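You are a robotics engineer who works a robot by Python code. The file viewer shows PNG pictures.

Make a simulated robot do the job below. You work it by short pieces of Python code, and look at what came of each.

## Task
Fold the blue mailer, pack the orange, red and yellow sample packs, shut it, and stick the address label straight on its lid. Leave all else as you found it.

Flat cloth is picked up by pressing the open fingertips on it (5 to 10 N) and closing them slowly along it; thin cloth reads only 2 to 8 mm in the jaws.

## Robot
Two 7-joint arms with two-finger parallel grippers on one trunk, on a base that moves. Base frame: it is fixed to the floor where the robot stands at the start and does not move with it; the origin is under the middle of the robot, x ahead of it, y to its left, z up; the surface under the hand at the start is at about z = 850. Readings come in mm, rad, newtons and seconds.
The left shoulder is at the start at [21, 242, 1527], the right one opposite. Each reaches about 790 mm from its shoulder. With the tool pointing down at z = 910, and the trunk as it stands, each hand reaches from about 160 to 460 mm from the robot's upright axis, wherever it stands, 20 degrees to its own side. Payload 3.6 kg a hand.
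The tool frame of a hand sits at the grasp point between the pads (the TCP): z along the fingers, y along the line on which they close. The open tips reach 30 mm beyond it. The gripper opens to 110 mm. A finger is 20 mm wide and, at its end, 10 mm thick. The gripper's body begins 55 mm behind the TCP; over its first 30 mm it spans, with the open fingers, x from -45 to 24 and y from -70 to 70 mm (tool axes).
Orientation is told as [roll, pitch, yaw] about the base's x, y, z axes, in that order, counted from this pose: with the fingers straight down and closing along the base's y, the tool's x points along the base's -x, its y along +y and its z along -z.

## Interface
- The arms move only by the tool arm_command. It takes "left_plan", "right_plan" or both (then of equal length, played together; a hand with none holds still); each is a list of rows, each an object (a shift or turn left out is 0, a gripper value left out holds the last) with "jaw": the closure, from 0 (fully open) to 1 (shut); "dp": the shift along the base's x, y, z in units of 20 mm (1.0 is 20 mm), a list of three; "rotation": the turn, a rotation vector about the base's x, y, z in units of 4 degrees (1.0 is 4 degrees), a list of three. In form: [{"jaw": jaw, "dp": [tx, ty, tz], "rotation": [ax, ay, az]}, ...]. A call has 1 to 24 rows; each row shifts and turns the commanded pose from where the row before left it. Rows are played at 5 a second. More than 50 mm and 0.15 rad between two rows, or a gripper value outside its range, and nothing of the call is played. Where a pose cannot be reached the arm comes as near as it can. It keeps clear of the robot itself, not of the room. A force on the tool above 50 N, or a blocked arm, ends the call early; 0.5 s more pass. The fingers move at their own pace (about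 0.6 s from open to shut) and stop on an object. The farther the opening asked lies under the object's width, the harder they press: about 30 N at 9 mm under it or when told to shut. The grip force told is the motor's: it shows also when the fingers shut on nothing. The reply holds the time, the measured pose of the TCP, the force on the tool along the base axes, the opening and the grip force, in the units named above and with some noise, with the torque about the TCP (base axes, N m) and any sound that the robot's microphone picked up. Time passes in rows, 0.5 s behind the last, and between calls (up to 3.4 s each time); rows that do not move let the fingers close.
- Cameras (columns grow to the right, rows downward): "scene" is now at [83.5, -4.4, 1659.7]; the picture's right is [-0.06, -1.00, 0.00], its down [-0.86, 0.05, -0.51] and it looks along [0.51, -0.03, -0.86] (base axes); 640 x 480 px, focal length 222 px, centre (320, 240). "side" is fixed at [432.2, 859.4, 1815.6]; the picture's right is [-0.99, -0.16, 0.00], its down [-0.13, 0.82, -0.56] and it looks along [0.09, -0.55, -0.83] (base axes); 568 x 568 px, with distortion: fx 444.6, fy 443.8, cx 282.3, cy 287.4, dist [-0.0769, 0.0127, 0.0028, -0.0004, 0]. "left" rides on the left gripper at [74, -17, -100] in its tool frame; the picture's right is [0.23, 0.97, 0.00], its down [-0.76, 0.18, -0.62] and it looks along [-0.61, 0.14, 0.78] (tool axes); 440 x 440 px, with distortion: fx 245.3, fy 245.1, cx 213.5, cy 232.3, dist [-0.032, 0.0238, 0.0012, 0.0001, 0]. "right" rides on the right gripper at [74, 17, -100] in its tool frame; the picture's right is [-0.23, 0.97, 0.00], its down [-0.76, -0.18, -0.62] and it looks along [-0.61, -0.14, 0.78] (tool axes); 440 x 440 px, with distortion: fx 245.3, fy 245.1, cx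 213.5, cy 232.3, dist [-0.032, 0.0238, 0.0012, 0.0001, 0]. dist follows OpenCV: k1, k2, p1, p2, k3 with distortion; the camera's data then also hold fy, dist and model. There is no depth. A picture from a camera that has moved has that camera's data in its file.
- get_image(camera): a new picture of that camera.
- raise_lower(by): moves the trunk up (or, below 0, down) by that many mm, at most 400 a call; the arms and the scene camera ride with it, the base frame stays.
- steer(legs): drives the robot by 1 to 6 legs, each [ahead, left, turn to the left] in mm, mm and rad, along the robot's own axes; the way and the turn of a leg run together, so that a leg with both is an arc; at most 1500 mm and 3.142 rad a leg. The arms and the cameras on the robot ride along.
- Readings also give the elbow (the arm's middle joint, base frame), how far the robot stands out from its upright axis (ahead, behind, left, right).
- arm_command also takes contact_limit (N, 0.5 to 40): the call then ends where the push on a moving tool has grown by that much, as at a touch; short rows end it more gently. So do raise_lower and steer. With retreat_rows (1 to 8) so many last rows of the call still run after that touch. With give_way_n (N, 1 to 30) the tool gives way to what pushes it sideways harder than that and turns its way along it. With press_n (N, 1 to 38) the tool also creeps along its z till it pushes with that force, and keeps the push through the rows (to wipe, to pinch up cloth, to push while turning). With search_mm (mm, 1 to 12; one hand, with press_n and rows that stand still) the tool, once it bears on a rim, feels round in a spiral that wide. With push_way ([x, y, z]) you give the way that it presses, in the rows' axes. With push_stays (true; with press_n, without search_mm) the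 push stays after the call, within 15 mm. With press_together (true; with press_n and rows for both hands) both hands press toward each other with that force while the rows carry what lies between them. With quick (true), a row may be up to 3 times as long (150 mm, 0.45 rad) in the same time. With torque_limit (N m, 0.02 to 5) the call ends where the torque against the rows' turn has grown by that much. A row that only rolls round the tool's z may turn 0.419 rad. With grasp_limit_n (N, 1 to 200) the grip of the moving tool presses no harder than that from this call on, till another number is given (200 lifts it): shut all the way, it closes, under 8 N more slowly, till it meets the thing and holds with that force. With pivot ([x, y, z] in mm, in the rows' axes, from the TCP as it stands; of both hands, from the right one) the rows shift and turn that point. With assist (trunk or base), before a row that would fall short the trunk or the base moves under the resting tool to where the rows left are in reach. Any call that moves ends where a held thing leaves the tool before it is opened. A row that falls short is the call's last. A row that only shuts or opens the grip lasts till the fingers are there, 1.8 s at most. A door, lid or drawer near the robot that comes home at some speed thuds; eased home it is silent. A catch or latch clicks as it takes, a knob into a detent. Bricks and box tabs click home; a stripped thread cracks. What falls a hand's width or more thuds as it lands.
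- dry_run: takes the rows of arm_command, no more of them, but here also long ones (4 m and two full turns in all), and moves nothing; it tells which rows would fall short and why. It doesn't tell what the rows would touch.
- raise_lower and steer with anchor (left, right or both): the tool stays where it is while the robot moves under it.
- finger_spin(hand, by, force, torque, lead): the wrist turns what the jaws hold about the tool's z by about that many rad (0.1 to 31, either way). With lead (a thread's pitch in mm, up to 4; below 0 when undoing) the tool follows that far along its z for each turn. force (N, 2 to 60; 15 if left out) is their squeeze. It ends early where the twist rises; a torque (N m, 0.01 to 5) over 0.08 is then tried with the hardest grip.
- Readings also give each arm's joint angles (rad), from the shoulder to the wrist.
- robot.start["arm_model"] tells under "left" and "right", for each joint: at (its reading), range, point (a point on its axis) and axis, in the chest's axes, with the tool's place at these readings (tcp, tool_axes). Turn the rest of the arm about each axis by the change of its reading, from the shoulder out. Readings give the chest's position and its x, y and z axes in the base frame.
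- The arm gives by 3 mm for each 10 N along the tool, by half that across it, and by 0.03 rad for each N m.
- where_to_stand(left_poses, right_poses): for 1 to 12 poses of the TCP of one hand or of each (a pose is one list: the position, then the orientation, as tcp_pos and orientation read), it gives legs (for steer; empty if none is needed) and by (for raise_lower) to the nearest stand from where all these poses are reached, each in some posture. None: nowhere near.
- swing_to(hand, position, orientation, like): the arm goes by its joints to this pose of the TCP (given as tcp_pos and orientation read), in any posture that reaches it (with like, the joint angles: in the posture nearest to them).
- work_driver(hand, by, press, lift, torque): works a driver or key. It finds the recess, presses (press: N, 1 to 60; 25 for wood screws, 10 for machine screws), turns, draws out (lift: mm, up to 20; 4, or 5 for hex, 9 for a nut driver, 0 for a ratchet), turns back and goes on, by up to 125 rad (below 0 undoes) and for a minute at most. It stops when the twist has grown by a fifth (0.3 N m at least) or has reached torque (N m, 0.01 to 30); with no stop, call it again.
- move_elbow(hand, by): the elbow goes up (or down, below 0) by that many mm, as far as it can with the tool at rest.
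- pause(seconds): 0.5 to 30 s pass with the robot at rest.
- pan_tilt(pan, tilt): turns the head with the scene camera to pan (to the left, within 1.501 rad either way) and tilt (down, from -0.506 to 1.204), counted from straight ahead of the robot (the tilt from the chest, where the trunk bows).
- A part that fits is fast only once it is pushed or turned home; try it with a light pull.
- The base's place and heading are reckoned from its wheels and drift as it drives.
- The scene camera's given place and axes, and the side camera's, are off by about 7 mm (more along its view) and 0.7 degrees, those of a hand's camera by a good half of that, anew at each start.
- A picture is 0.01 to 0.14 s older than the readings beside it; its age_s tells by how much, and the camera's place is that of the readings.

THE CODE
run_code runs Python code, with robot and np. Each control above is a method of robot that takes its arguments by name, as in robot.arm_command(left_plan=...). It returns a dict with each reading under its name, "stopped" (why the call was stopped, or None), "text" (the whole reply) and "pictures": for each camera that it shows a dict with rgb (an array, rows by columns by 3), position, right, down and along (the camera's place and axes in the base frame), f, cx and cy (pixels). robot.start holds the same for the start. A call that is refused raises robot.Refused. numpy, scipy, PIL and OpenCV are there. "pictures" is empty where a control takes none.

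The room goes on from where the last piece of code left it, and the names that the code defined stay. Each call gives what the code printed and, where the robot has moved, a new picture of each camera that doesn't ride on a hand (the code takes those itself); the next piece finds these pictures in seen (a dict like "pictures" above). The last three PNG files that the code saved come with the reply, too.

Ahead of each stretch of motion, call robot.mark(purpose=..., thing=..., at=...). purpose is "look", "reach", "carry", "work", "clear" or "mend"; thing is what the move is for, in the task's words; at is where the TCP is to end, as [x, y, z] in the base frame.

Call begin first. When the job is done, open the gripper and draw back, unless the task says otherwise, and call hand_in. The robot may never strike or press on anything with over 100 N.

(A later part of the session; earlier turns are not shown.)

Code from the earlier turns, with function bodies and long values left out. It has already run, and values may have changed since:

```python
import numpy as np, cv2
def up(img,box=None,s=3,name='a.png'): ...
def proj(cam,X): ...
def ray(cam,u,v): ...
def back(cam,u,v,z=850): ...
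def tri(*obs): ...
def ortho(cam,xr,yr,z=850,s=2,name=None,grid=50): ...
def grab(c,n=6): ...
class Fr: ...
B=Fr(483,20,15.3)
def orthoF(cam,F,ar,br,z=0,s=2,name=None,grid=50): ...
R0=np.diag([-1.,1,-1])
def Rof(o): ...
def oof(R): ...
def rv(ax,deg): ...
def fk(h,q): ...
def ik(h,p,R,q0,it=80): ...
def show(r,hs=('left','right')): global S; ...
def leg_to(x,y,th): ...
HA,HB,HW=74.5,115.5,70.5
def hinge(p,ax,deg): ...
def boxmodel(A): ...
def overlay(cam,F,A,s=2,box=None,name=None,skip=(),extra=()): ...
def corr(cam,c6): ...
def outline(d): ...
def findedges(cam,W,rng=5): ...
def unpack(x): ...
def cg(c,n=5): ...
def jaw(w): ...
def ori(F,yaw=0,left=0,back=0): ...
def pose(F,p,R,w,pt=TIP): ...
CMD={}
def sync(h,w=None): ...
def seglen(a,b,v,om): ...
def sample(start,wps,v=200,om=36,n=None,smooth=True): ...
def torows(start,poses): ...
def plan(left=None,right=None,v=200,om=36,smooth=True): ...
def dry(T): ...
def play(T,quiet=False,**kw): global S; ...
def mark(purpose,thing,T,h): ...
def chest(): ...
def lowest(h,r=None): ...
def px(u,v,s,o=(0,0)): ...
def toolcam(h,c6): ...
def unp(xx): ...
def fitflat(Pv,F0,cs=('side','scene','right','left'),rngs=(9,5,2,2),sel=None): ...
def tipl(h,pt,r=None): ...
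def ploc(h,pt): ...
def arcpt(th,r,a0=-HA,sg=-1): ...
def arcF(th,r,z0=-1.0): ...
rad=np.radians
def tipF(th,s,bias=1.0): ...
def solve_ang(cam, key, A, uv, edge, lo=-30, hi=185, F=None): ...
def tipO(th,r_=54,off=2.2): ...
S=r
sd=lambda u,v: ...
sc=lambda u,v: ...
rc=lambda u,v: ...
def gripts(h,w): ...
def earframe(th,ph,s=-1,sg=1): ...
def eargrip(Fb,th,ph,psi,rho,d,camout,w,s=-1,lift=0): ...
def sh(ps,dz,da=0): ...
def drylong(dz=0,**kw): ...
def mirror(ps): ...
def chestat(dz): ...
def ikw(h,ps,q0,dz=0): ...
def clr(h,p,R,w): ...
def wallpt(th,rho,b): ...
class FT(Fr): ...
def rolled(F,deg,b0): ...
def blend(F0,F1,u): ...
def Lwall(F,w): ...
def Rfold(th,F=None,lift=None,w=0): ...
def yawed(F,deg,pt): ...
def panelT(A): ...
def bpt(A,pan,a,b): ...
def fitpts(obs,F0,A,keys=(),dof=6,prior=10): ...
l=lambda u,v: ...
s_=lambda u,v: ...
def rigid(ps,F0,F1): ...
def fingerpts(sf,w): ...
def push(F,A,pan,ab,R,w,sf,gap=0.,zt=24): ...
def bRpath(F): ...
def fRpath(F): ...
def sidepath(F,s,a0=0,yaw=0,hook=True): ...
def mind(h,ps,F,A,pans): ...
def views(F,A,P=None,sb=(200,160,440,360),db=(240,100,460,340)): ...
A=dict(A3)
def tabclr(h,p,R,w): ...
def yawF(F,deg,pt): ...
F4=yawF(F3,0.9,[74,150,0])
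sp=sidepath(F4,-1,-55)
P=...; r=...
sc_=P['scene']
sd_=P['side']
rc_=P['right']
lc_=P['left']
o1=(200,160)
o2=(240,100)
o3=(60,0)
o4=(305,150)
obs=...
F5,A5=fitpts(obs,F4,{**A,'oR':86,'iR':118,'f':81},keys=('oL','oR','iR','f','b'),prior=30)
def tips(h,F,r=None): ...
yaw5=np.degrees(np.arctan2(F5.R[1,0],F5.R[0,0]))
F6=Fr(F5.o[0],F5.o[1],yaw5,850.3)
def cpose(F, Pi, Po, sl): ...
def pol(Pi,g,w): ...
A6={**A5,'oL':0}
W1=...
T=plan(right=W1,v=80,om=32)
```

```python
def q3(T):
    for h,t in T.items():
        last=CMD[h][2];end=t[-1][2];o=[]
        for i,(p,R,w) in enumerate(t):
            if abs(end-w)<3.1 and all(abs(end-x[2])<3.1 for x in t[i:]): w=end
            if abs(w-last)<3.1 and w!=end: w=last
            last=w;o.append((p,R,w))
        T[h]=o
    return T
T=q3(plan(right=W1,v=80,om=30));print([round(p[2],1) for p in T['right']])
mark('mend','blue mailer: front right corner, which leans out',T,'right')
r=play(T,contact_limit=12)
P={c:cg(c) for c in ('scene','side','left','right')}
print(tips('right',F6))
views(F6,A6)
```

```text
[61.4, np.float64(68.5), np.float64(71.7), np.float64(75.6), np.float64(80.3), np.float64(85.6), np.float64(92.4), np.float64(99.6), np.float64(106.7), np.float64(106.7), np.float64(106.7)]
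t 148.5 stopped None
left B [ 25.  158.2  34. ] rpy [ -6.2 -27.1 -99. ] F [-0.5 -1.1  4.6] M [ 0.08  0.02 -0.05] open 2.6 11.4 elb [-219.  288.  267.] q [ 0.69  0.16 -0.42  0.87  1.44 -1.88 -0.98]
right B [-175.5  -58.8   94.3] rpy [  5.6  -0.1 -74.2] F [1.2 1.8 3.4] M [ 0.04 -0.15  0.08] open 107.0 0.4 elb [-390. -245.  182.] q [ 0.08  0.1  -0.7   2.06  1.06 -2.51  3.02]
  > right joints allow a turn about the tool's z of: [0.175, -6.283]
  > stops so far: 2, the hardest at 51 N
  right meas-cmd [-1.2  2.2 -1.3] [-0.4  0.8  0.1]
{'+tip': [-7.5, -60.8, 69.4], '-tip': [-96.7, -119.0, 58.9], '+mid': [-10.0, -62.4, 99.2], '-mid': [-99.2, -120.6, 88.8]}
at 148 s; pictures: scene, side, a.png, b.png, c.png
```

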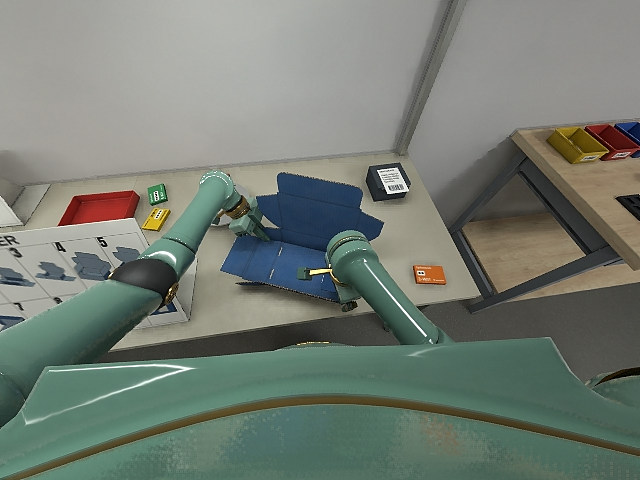

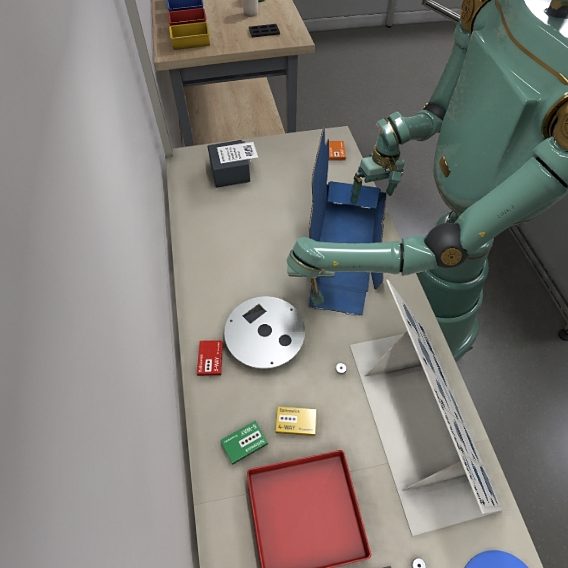

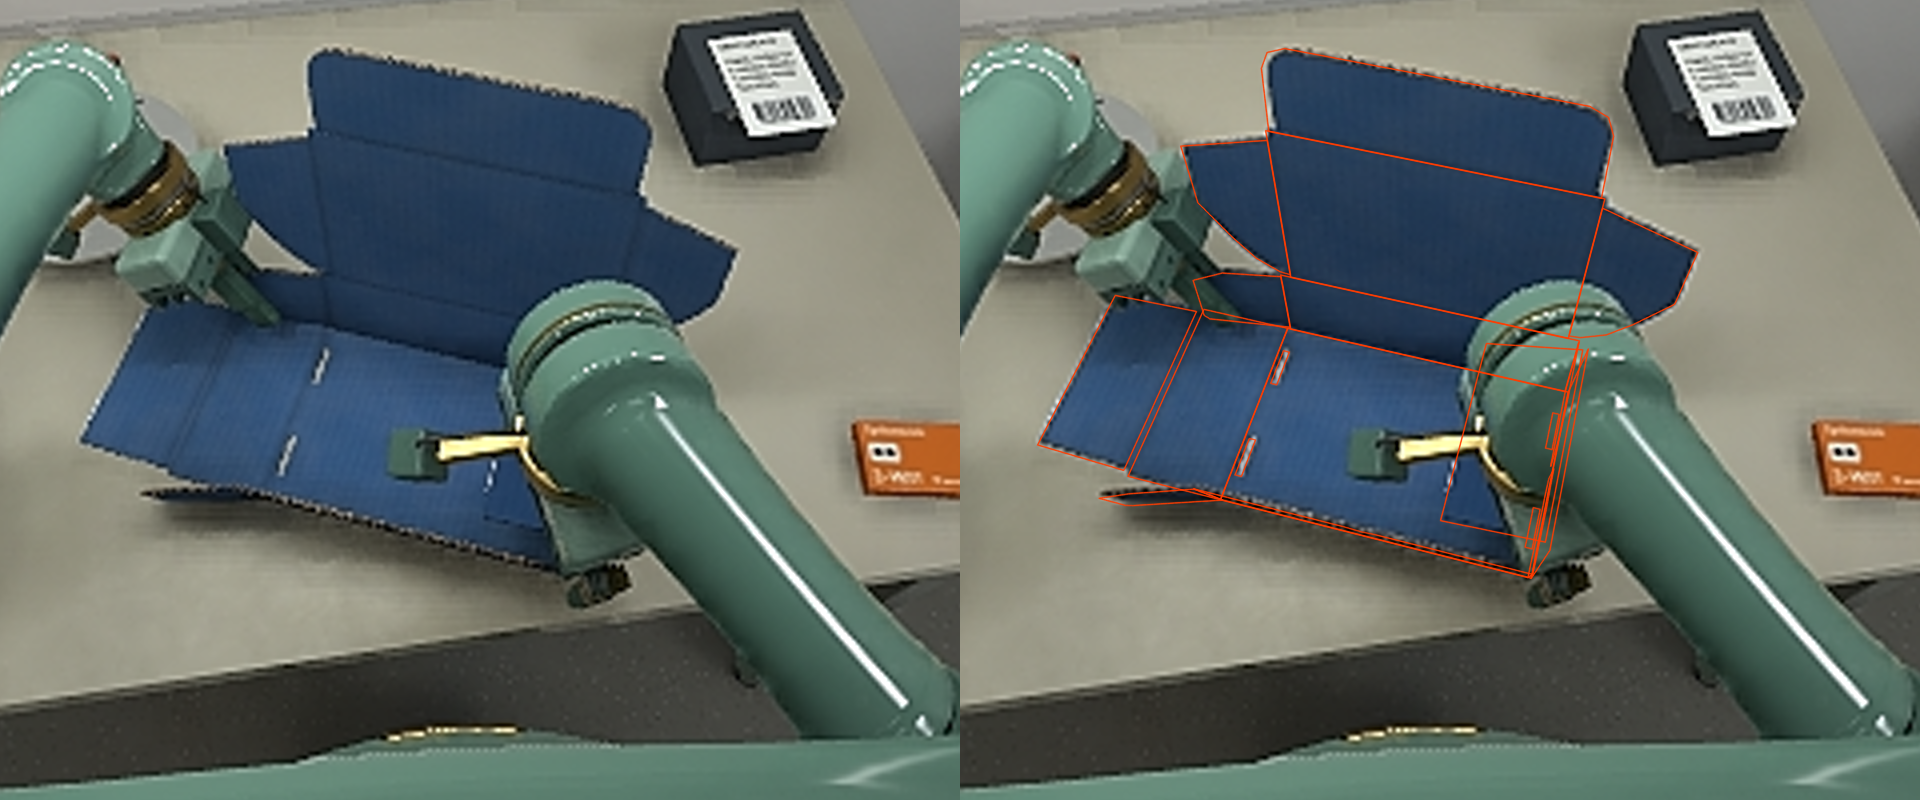

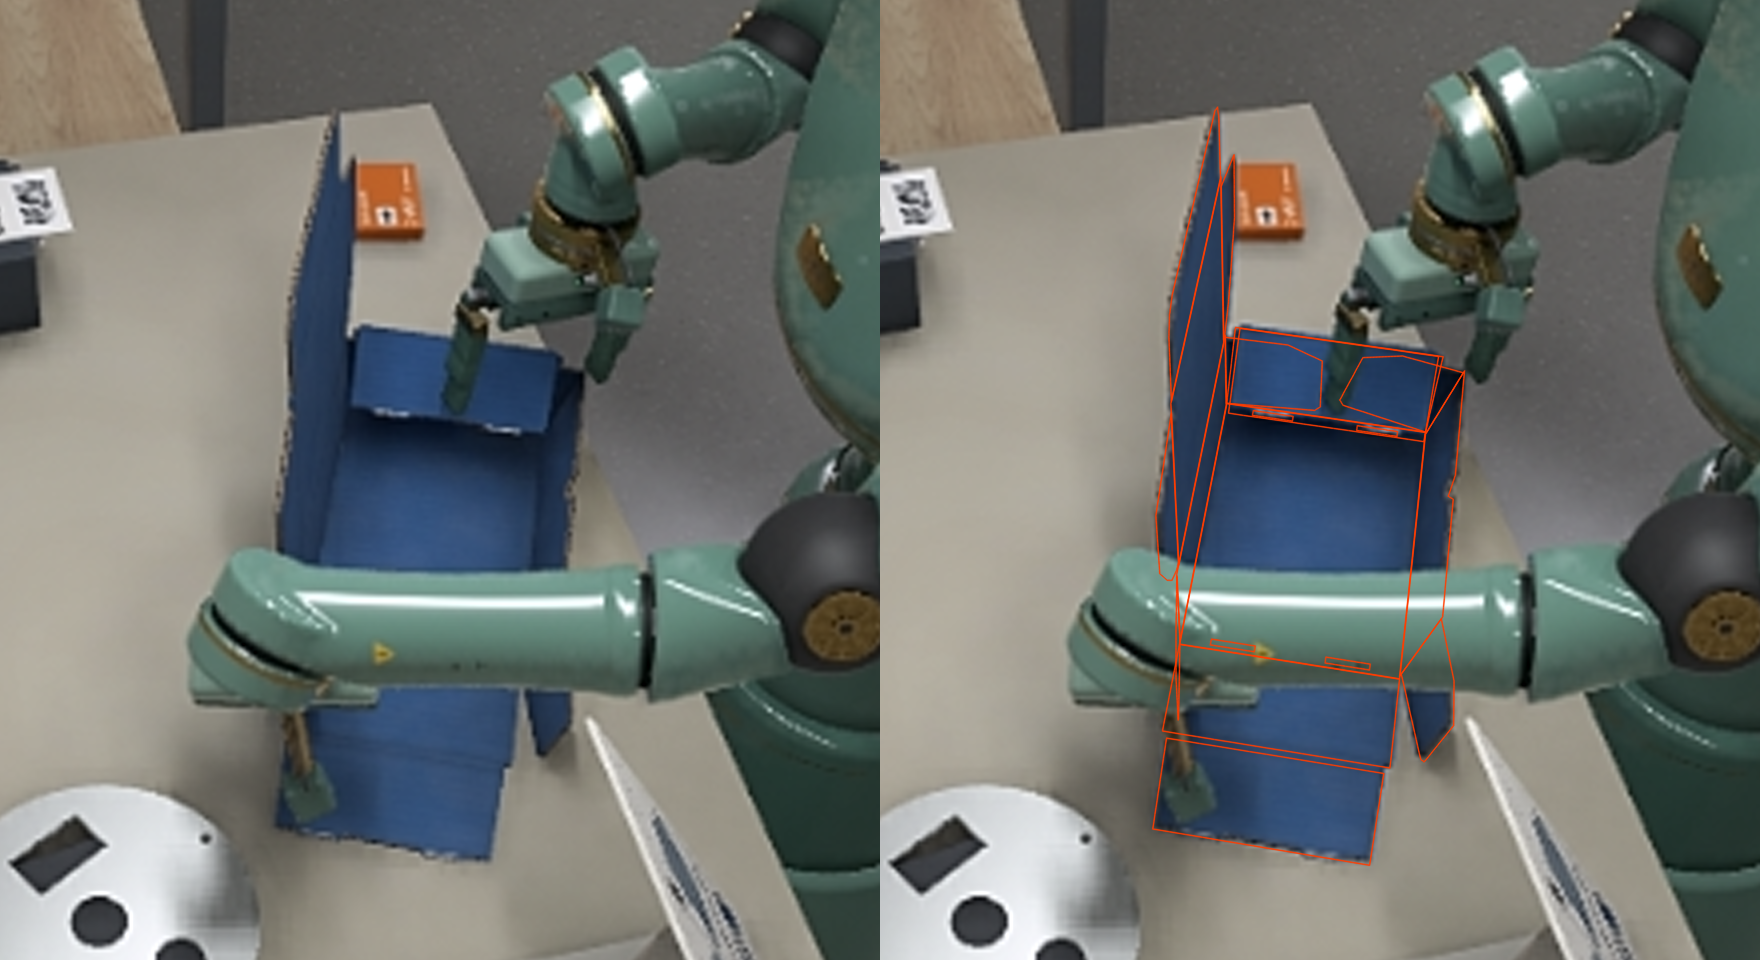

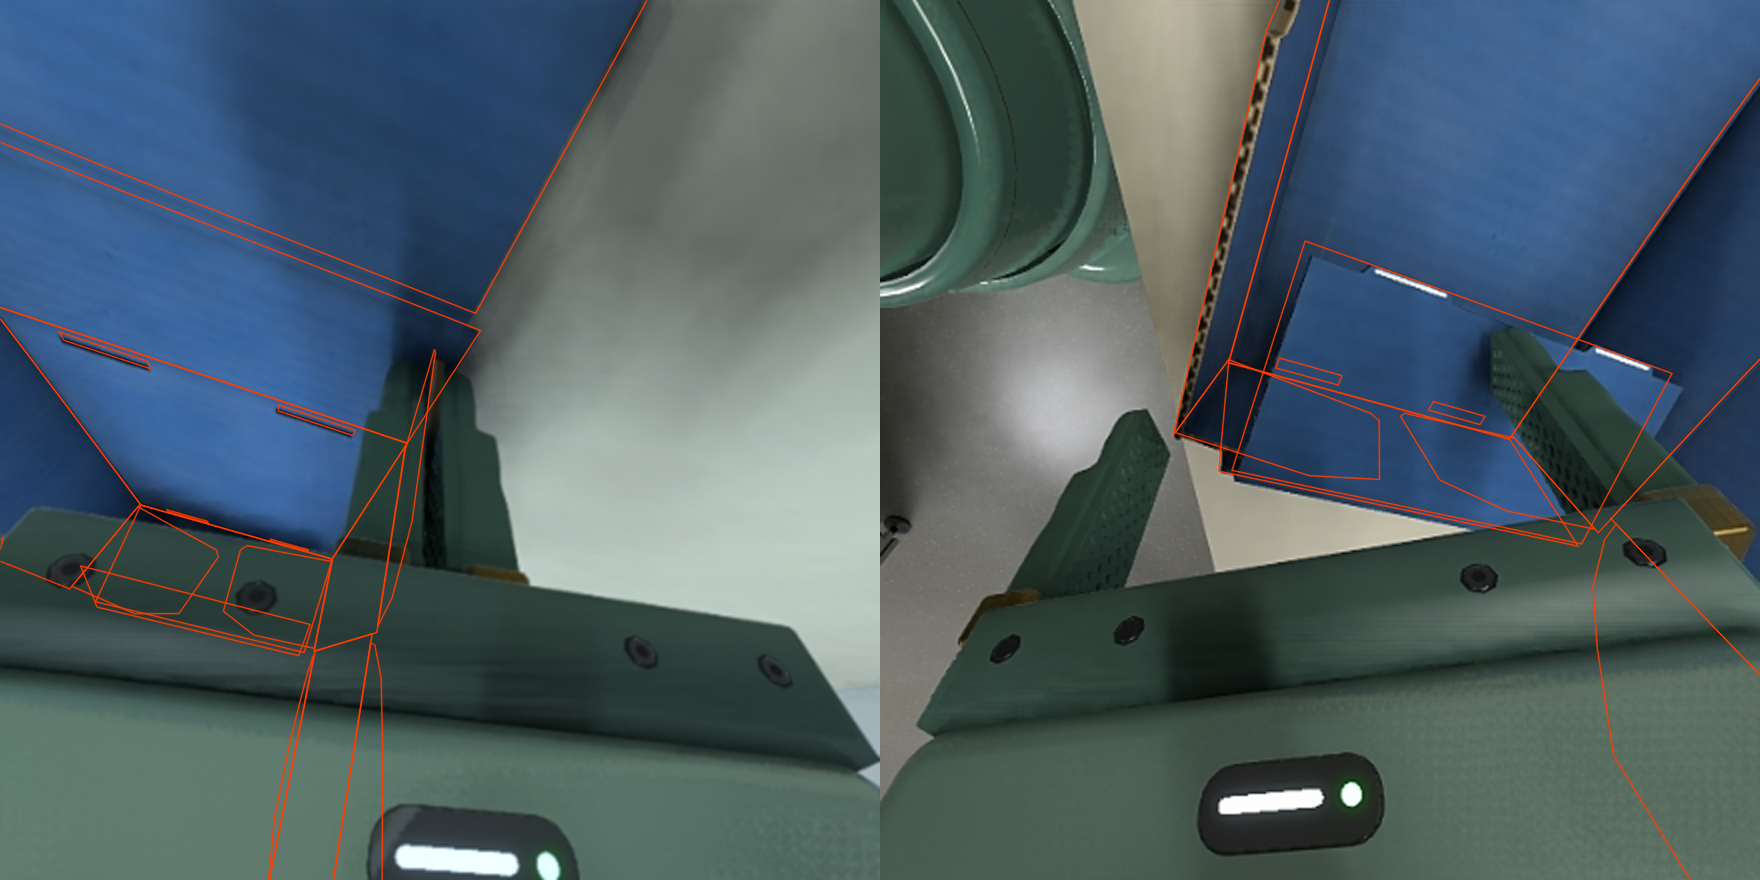

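```python
def corner_pose(F,Po,g,sl,zi,psi,sg=89.5,gap=0):
    R=rv([0,0,1],-g)@rv([1,0,0],sl)@R0;T_=panelT({'oR':sg,'iR':psi})['iR'];poly=boxmodel({})['iR'][:,:2].astype(np.float32)
    for w in np.arange(110,5,-0.25):
        p=np.array([Po[0],Po[1],zi-w*np.sin(rad(sl))])-R@[0,-w/2,30]
        L=(fingerpts(1,w)@R.T+p-T_[:3,3])@T_[:3,:3]
        ins=np.array([cv2.pointPolygonTest(poly,(float(q[0]),float(q[1])),True)>-1 for q in L])
        if ins.any() and L[ins,2].max()>-gap: 
            k=np.where(ins)[0][L[ins,2].argmax()];return (F.w(p),F.R@R,float(w)),np.round(L[k,:2],1)
Po=np.array([-75.6,-115.6])
W2=[cpose(F6,(-6.5,-63,71),np.array([-88,-117.5]),6),cpose(F6,(-8,-64,70),Po,5.5)]
for g,sl,zi,psi in ((52,4,59,114),(50,2,46,130),(47,0,35,150),(45,0,30,165),(45,0,29,175)):
    p,c=corner_pose(F6,Po,g,sl,zi,psi);W2.append(p);print(psi,p[2],c)
for p in W2: print(np.round(F6.l(p[0]),1),round(p[2],1),np.round(F6.l(p[0]+p[1]@[0,p[2]/2,30]),1),np.round(F6.l(p[0]+p[1]@[0,-p[2]/2,30]),1),mind('right',p,F6,{**A6,'f':88,'oR':89.5},['oR','f','floor']))
print(drylong(right=W2))
```

```text
114 88.0 [  -0.3 -238.9]
130 76.75 [ -10.4 -241. ]
150 53.25 [ -29.8 -240. ]
165 35.0 [ -43.8 -239.2]
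175 23.75 [ -51.7 -238.2]
[-49.9 -92.   95.7] 98.6 [ -6.5 -63.   71. ] [ -88.  -117.5   60.7] {'oR': 11.7, 'f': 11.2, 'floor': 59.9}
[-44.1 -91.5  95.8] 85.4 [ -8. -64.  70.] [ -75.6 -115.6   61.8] {'oR': 1.1, 'f': 2.6, 'floor': 59.4}
[-42.7 -89.9  85.9] 88.0 [ -6.4 -61.6  59. ] [ -75.6 -115.6   52.9] {'oR': 1.1, 'f': 2.6, 'floor': 50.6}
[-47.  -91.6  74.6] 76.8 [-16.8 -66.3  46. ] [ -75.6 -115.6   43.3] {'oR': 1.1, 'f': 2.6, 'floor': 41.1}
[-56.1 -97.4  65. ] 53.2 [-36.7 -79.3  35. ] [ -75.6 -115.6   35. ] {'oR': 1.1, 'f': 2.6, 'floor': 32.7}
[ -63.2 -103.2   60. ] 35.0 [-50.9 -90.9  30. ] [ -75.6 -115.6   30. ] {'oR': 1.1, 'f': 2.6, 'floor': 27.7}
[ -67.2 -107.2   59. ] 23.8 [-58.8 -98.8  29. ] [ -75.6 -115.6   29. ] {'oR': 1.1, 'f': 2.6, 'floor': 26.7}
every row is in reach
at 148 s; pictures: scene, side
```

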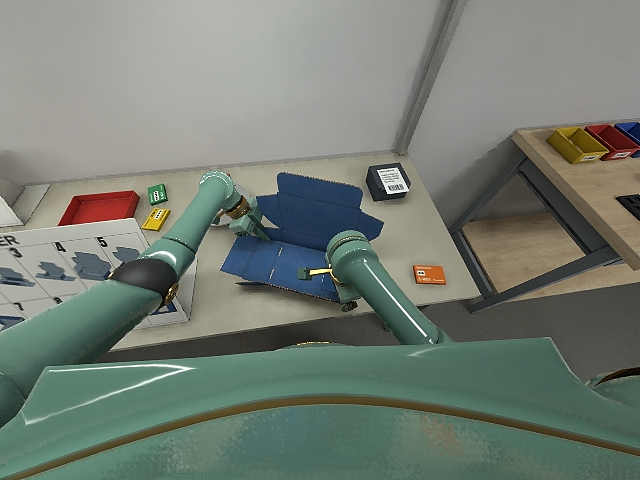

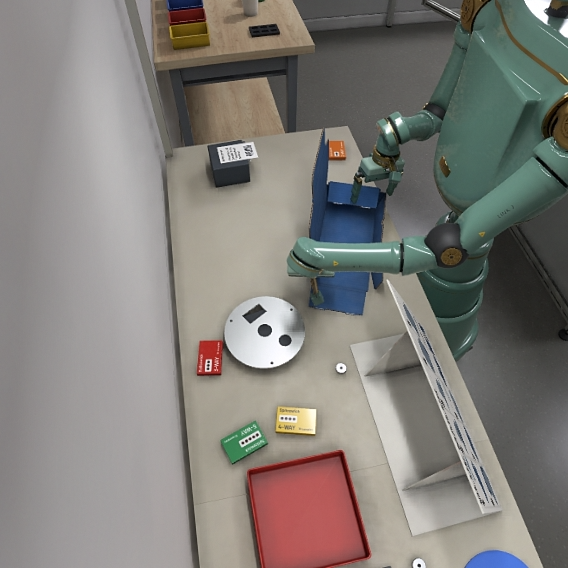

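```python
W2[2]=corner_pose(F6,Po,51,4,58,117)[0];print(W2[2][2])
T=q3(plan(right=W2[:3],v=16,om=8));print([round(p[2],1) for p in T['right']])
mark('work','blue mailer: set the front right corner upright and roll the inner wall',T,'right')
r=play(T,contact_limit=12)
P={c:cg(c) for c in ('scene','side','left','right')}
print(tips('right',F6))
views(F6,{**A6,'f':88,'oR':89.5,'iR':117})
```

```text
80.5
[np.float64(102.9), np.float64(96.1), np.float64(90.6), np.float64(85.4), np.float64(85.4), np.float64(80.5), np.float64(80.5), np.float64(80.5)]
t 150.5 stopped None
left B [ 25.6 158.4  33.9] rpy [ -6.1 -27.  -98.8] F [-0.6  1.   4.6] M [-0.04 -0.01  0.12] open 2.6 12.3 elb [-219.  288.  267.] q [ 0.69  0.16 -0.42  0.87  1.44 -1.87 -0.98]
right B [-166.7  -59.8   82. ] rpy [  3.2  -0.1 -67.9] F [-0.2 -0.5  2.1] M [ 0.05 -0.1  -0.02] open 80.4 0.0 elb [-414. -203.  185.] q [ 0.01 -0.05 -0.55  1.98  0.91 -2.5   2.69]
  > right joints allow a turn about the tool's z of: [0.0, -6.283]
  > stops so far: 2, the hardest at 51 N
  right meas-cmd [ 0.7  1.7 -3.4] [-0.3  0.7  0.4]
{'+tip': [-13.6, -63.4, 54.0], '-tip': [-75.6, -114.3, 49.5], '+mid': [-14.9, -64.4, 84.0], '-mid': [-76.9, -115.4, 79.4]}
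at 151 s; pictures: scene, side, a.png, b.png, c.png
```

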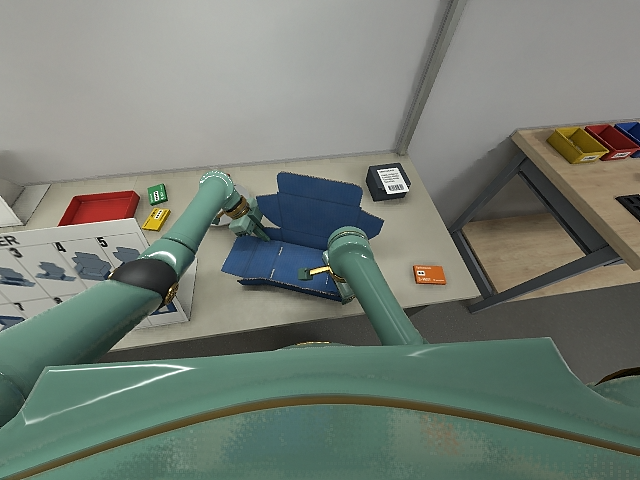

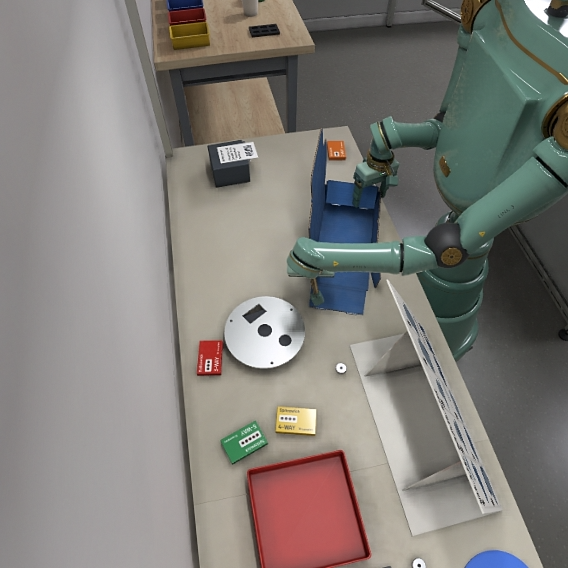

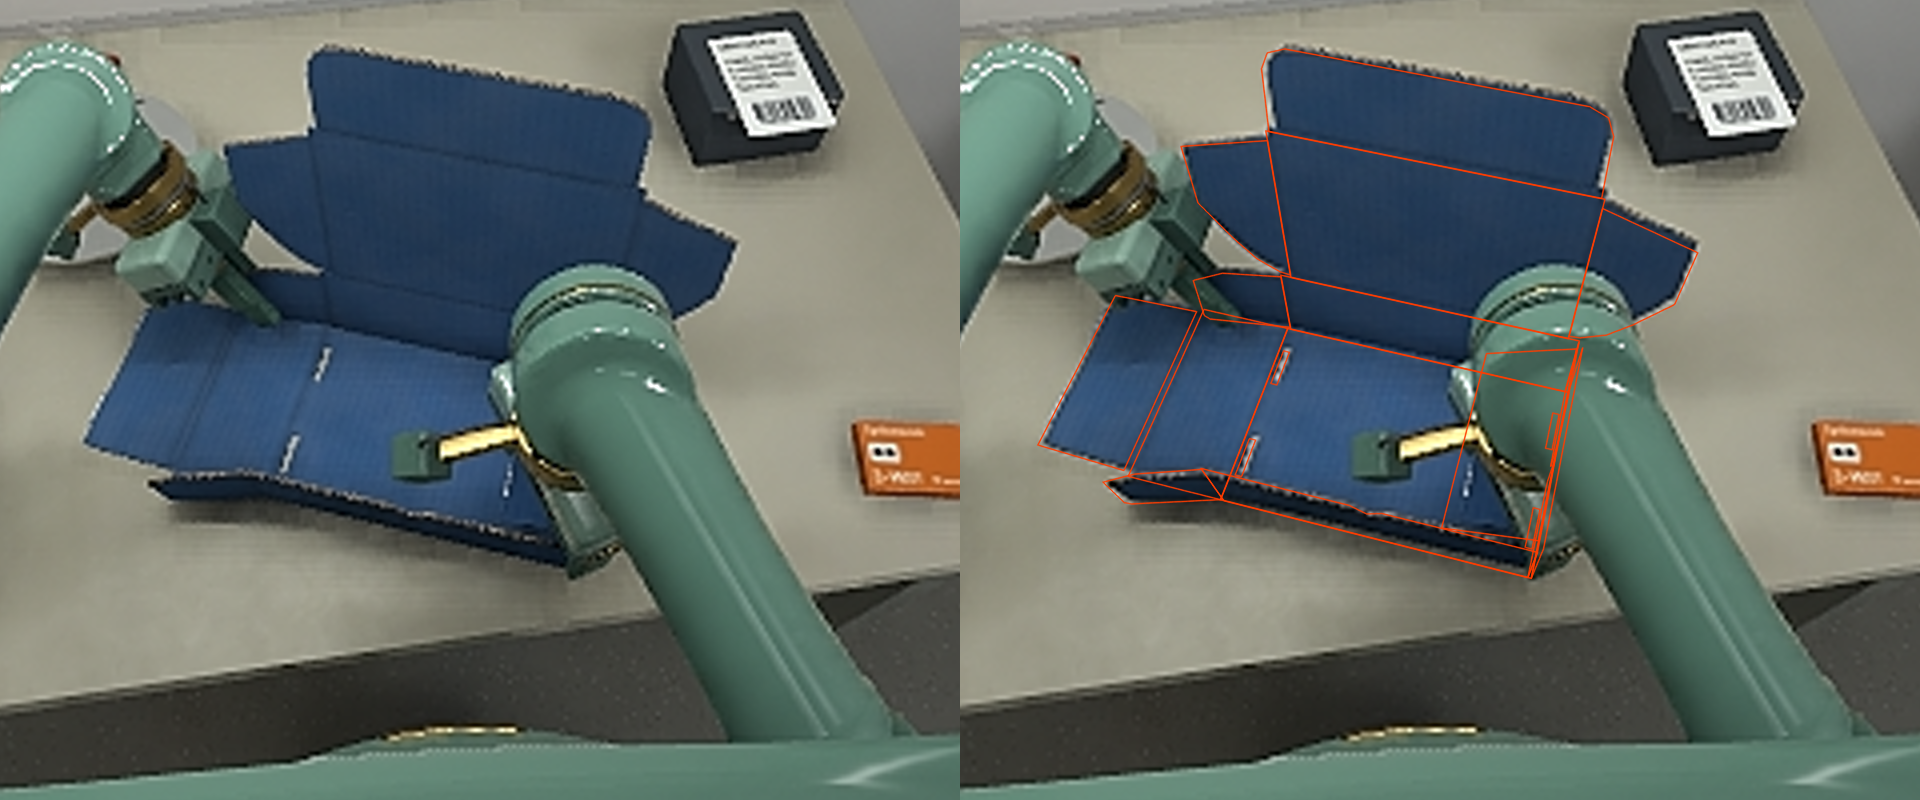

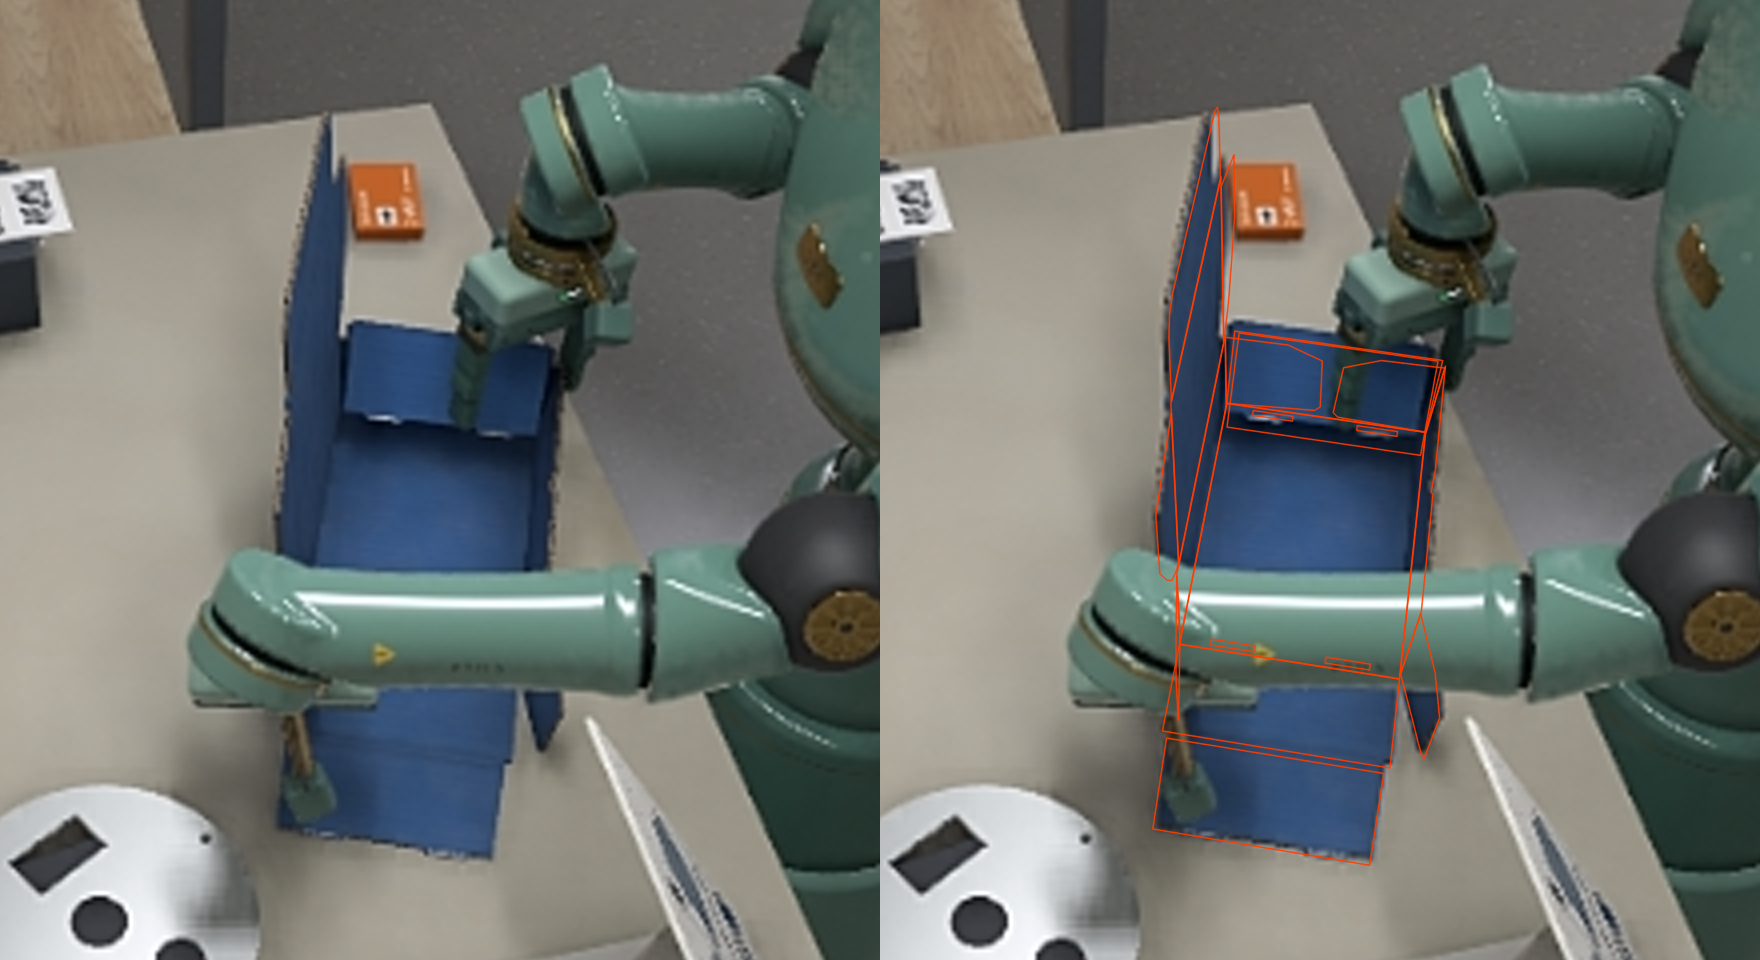

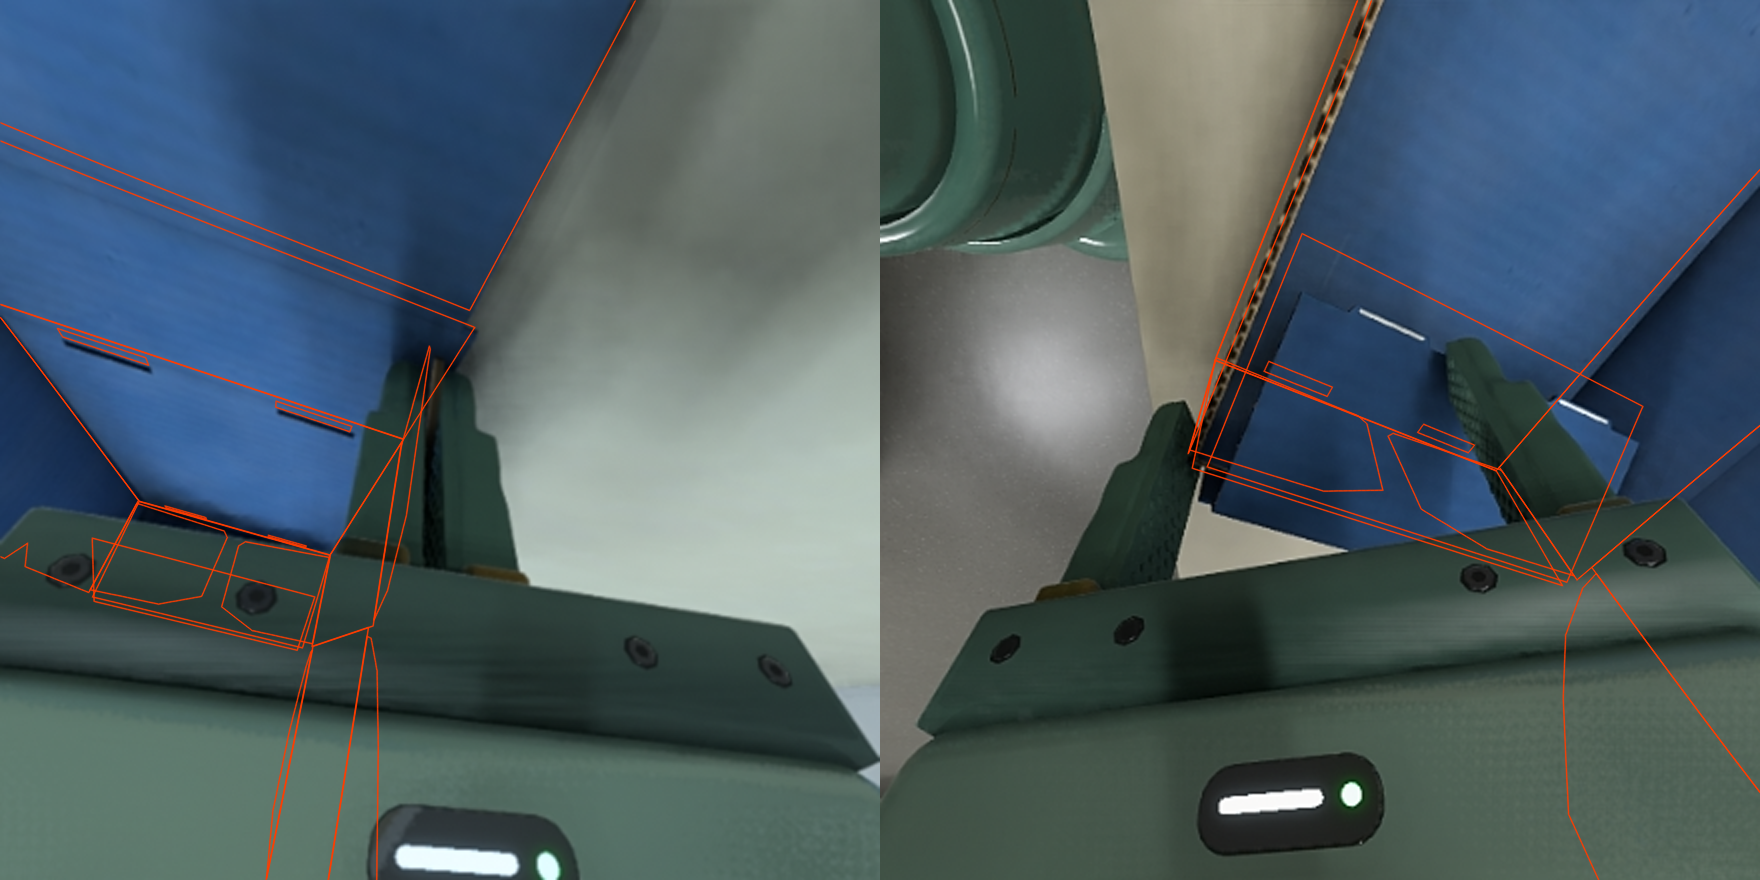

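```python
up(P['right']['rgb'],(110,130,400,300),6,'a.png')
up(P['side']['rgb'],(305,150,400,230),12,'b.png')
up(P['left']['rgb'],(0,130,260,290),5,'c.png')
```

```text
at 151 s; pictures: a.png, b.png, c.png
```

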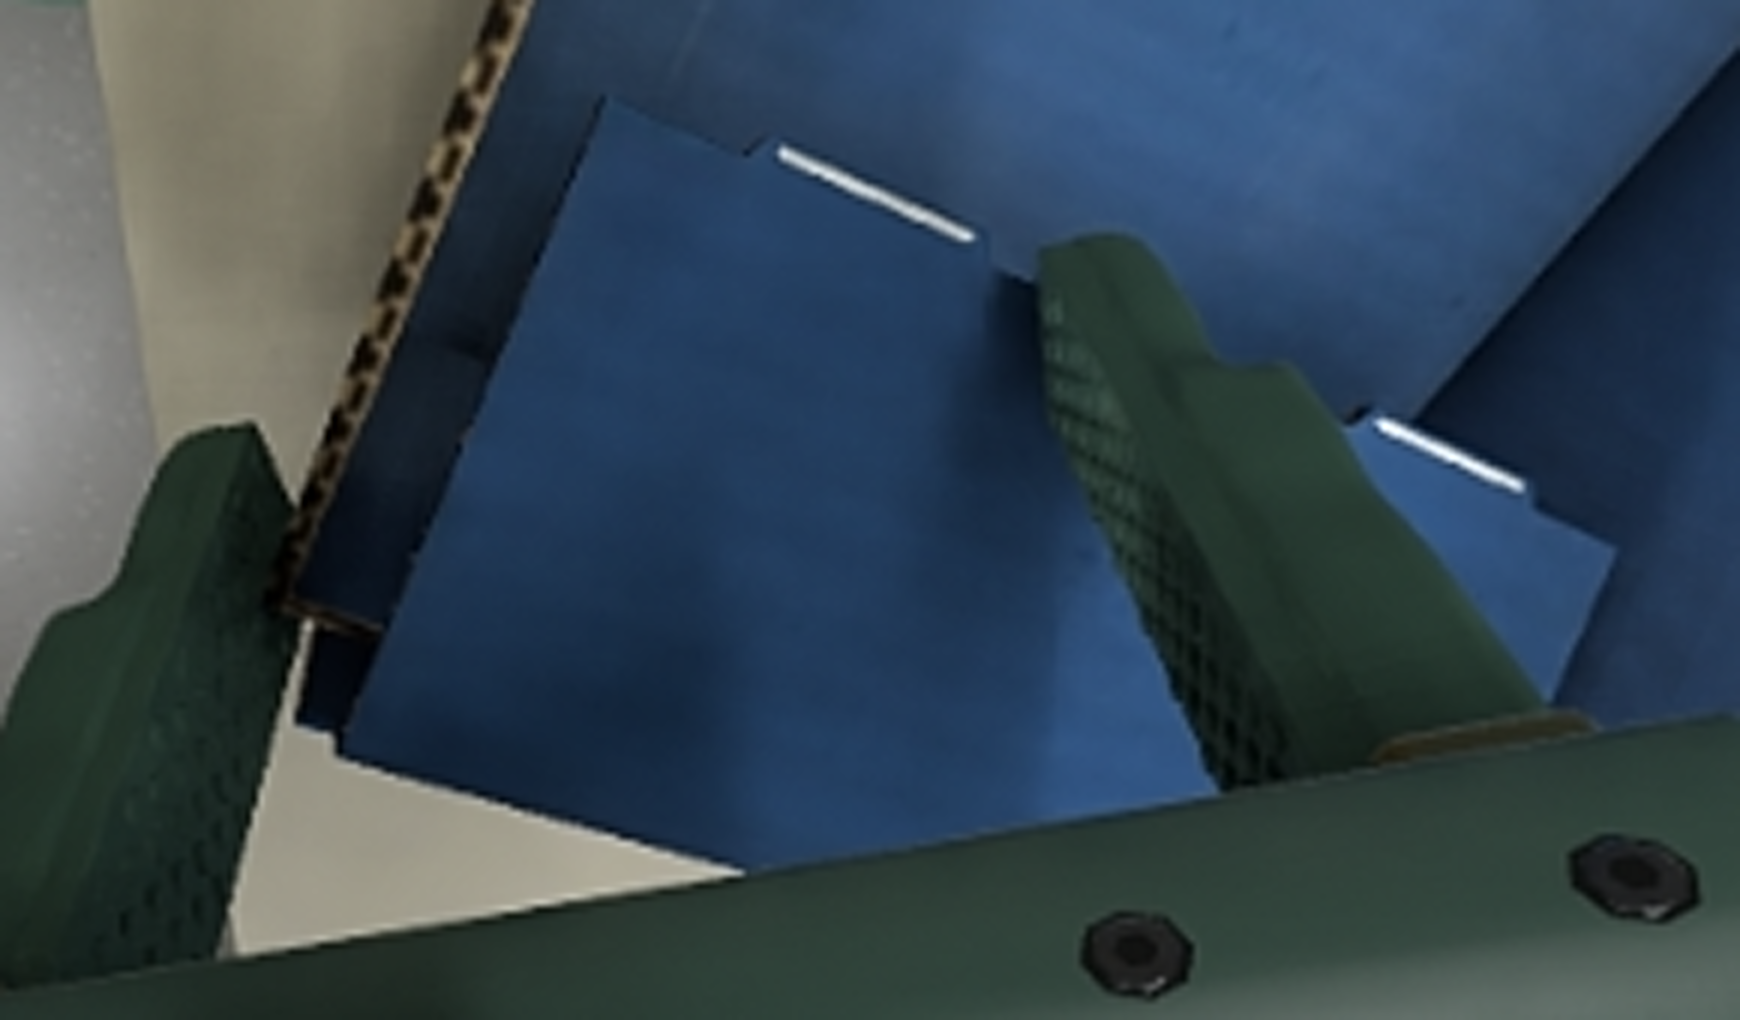

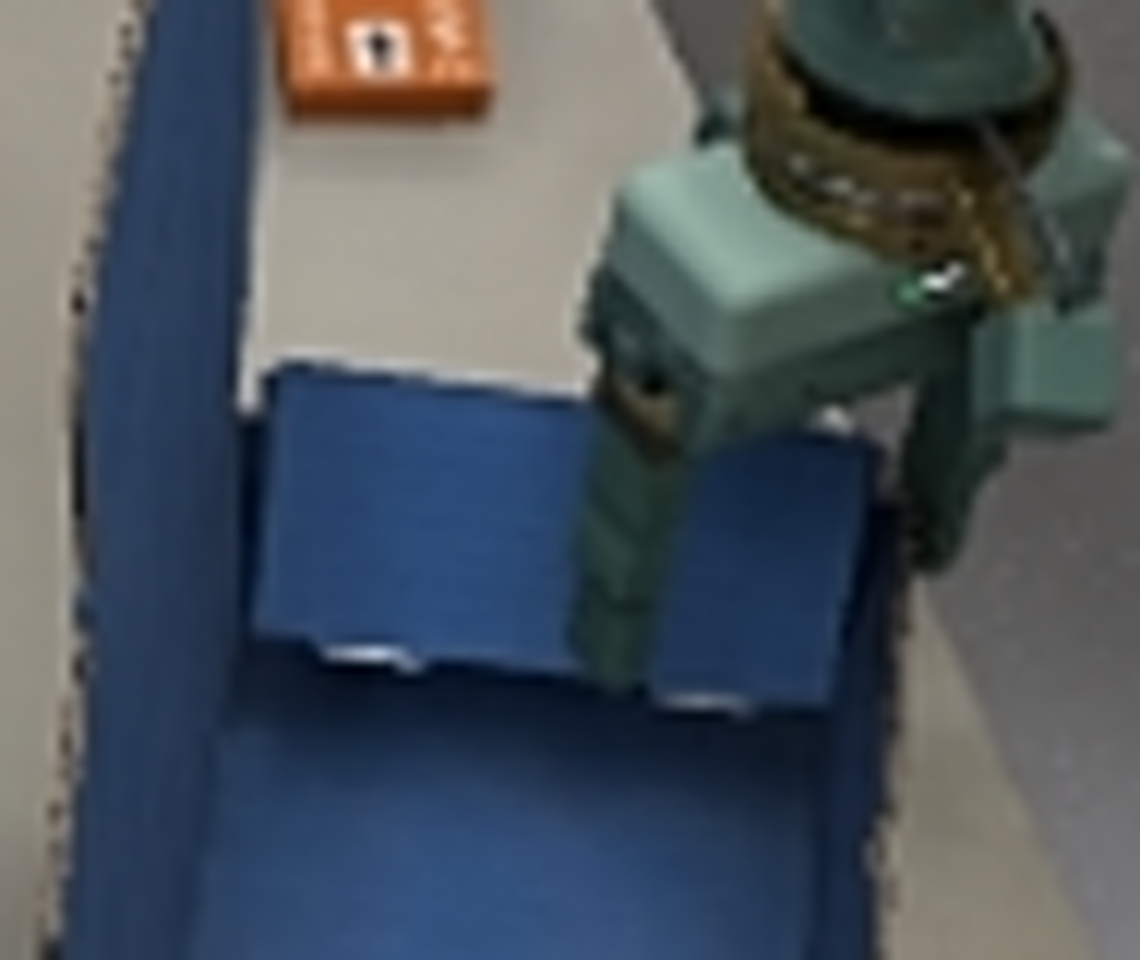

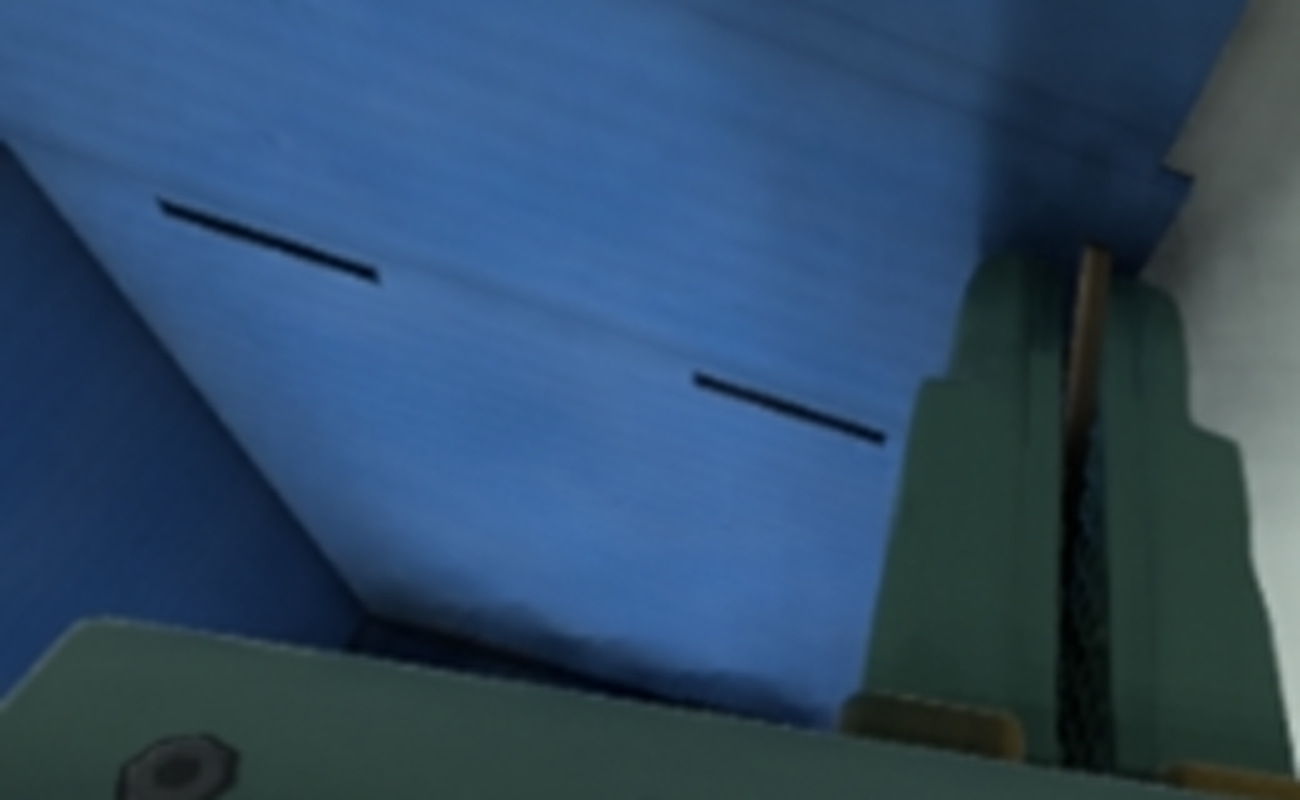

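```python
sc_=P['scene'];sd_=P['side'];rc_=P['right'];lc_=P['left']
o3=(110,130);o5=(0,130)
obs=[(sc_,('floor',39,109.5),px(324,365,4,o1)),(sc_,('floor',-39,109.5),px(290,454,4,o1)),(sc_,('iL',-68.5,262.3),px(84,441,4,o1)),(sc_,('dL',261,167),px(226,147,4,o1)),(sc_,('dR',261,-167),px(738,241,4,o1)),(sc_,('lid',290,105),px(313,128,4,o1)),
(sd_,('iL',-68.5,262.3),px(493,858,4,o2)),(lc_,('floor',-39,109.5),px(270,241,5,o5)),(lc_,('floor',39,109.5),px(790,408,5,o5)),(lc_,('oL',74.5,188),px(1192,178,5,o5)),
(rc_,('f',-145,-113),px(280,600,6,o3)),(rc_,('oR',-74.5,-188),px(300,718,6,o3)),(rc_,('iR',-70,-193),px(342,752,6,o3)),(rc_,('iR',-67,-262.3),px(606,96,6,o3)),(rc_,('iR',67,-262.3),px(1617,548,6,o3)),(rc_,('iR',-39,-265),px(876,194,6,o3)),(rc_,('iR',39,-265),px(1451,455,6,o3)),
(sd_,('iR',-67,-262.3),px(828,700,12,o4)),(sd_,('iR',67,-262.3),px(256,630,12,o4)),(sd_,('iR',70,-193),px(280,366,12,o4)),(sd_,('f',-145,-113),px(898,505,12,o4))]
F7,A7=fitpts(obs,F6,{**A6,'oR':82,'iR':125,'f':88},keys=('oL','oR','iR','f','b'),prior=30)
for a_,b_ in ((HA,HB),(-HA,HB),(HA,-HB),(-HA,-HB)): print(a_,b_,np.round(B.l(F7.w([a_,b_,0])),1))
print(tips('right',F7))
Rm=Rof(S['right_orientation']);pm=np.array(S['right_tcp_pos'])
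for m in (('f',-145,-113),('oR',-74.5,-188),('oR',-74.5,-165),('iR',-14,-262.3),('iR',-70,-193)):
    q=bpt(A7,*m);print(m,np.round(q,1),'tool',np.round((F7.w(q)-pm)@Rm,1))
views(F7,A7)
```

```text
fit [ 4.1 -1.   1.1 -0.6  1.1 -0.2] {'oL': -1.8, 'oR': 79.9, 'iR': 119.4, 'f': 85.1, 'b': 84.6} res [-0.9 -0.2 -0.5  0.  -0.7  1.5 -0.4 -1.3  1.   1.3 -0.4 -0.5 -0.4  0.5  0.4 -0.3  0.4 -0.  -0.7  0.1  0.   0.1 -1.1  1.4 -0.1 -3.   0.9  1.7 -0.8  0.1  0.3 -0.4  0.6 -0.6 -0.5  0.1 -0.2 -0.4  0.1
  0.   0.5 -0.9]
74.5 115.5 [ 11.1 100.3   2.3]
-74.5 115.5 [-132.   141.8    1.7]
74.5 -115.5 [ -53.1 -121.5   -2.3]
-74.5 -115.5 [-196.2  -80.1   -2.8]
{'+tip': [-18.7, -60.9, 55.8], '-tip': [-81.7, -110.7, 52.6], '+mid': [-19.9, -61.3, 85.8], '-mid': [-82.9, -111.1, 82.5]}
('f', -145, -113) [ -80.6 -113.    71.3] tool [ -2.8 -40.   11.3]
('oR', -74.5, -188) [ -74.5 -128.2   72.5] tool [-18.5 -44.6  10.1]
('oR', -74.5, -165) [ -74.5 -124.1   49.8] tool [-15.  -43.   32.8]
('iR', -14, -262.3) [-14.  -58.9  52.8] tool [-1.4 44.9 33.3]
('iR', -70, -193) [ -70.  -124.3   75.7] tool [-18.3 -38.5   7.1]
at 151 s; pictures: a.png, b.png, c.png
```

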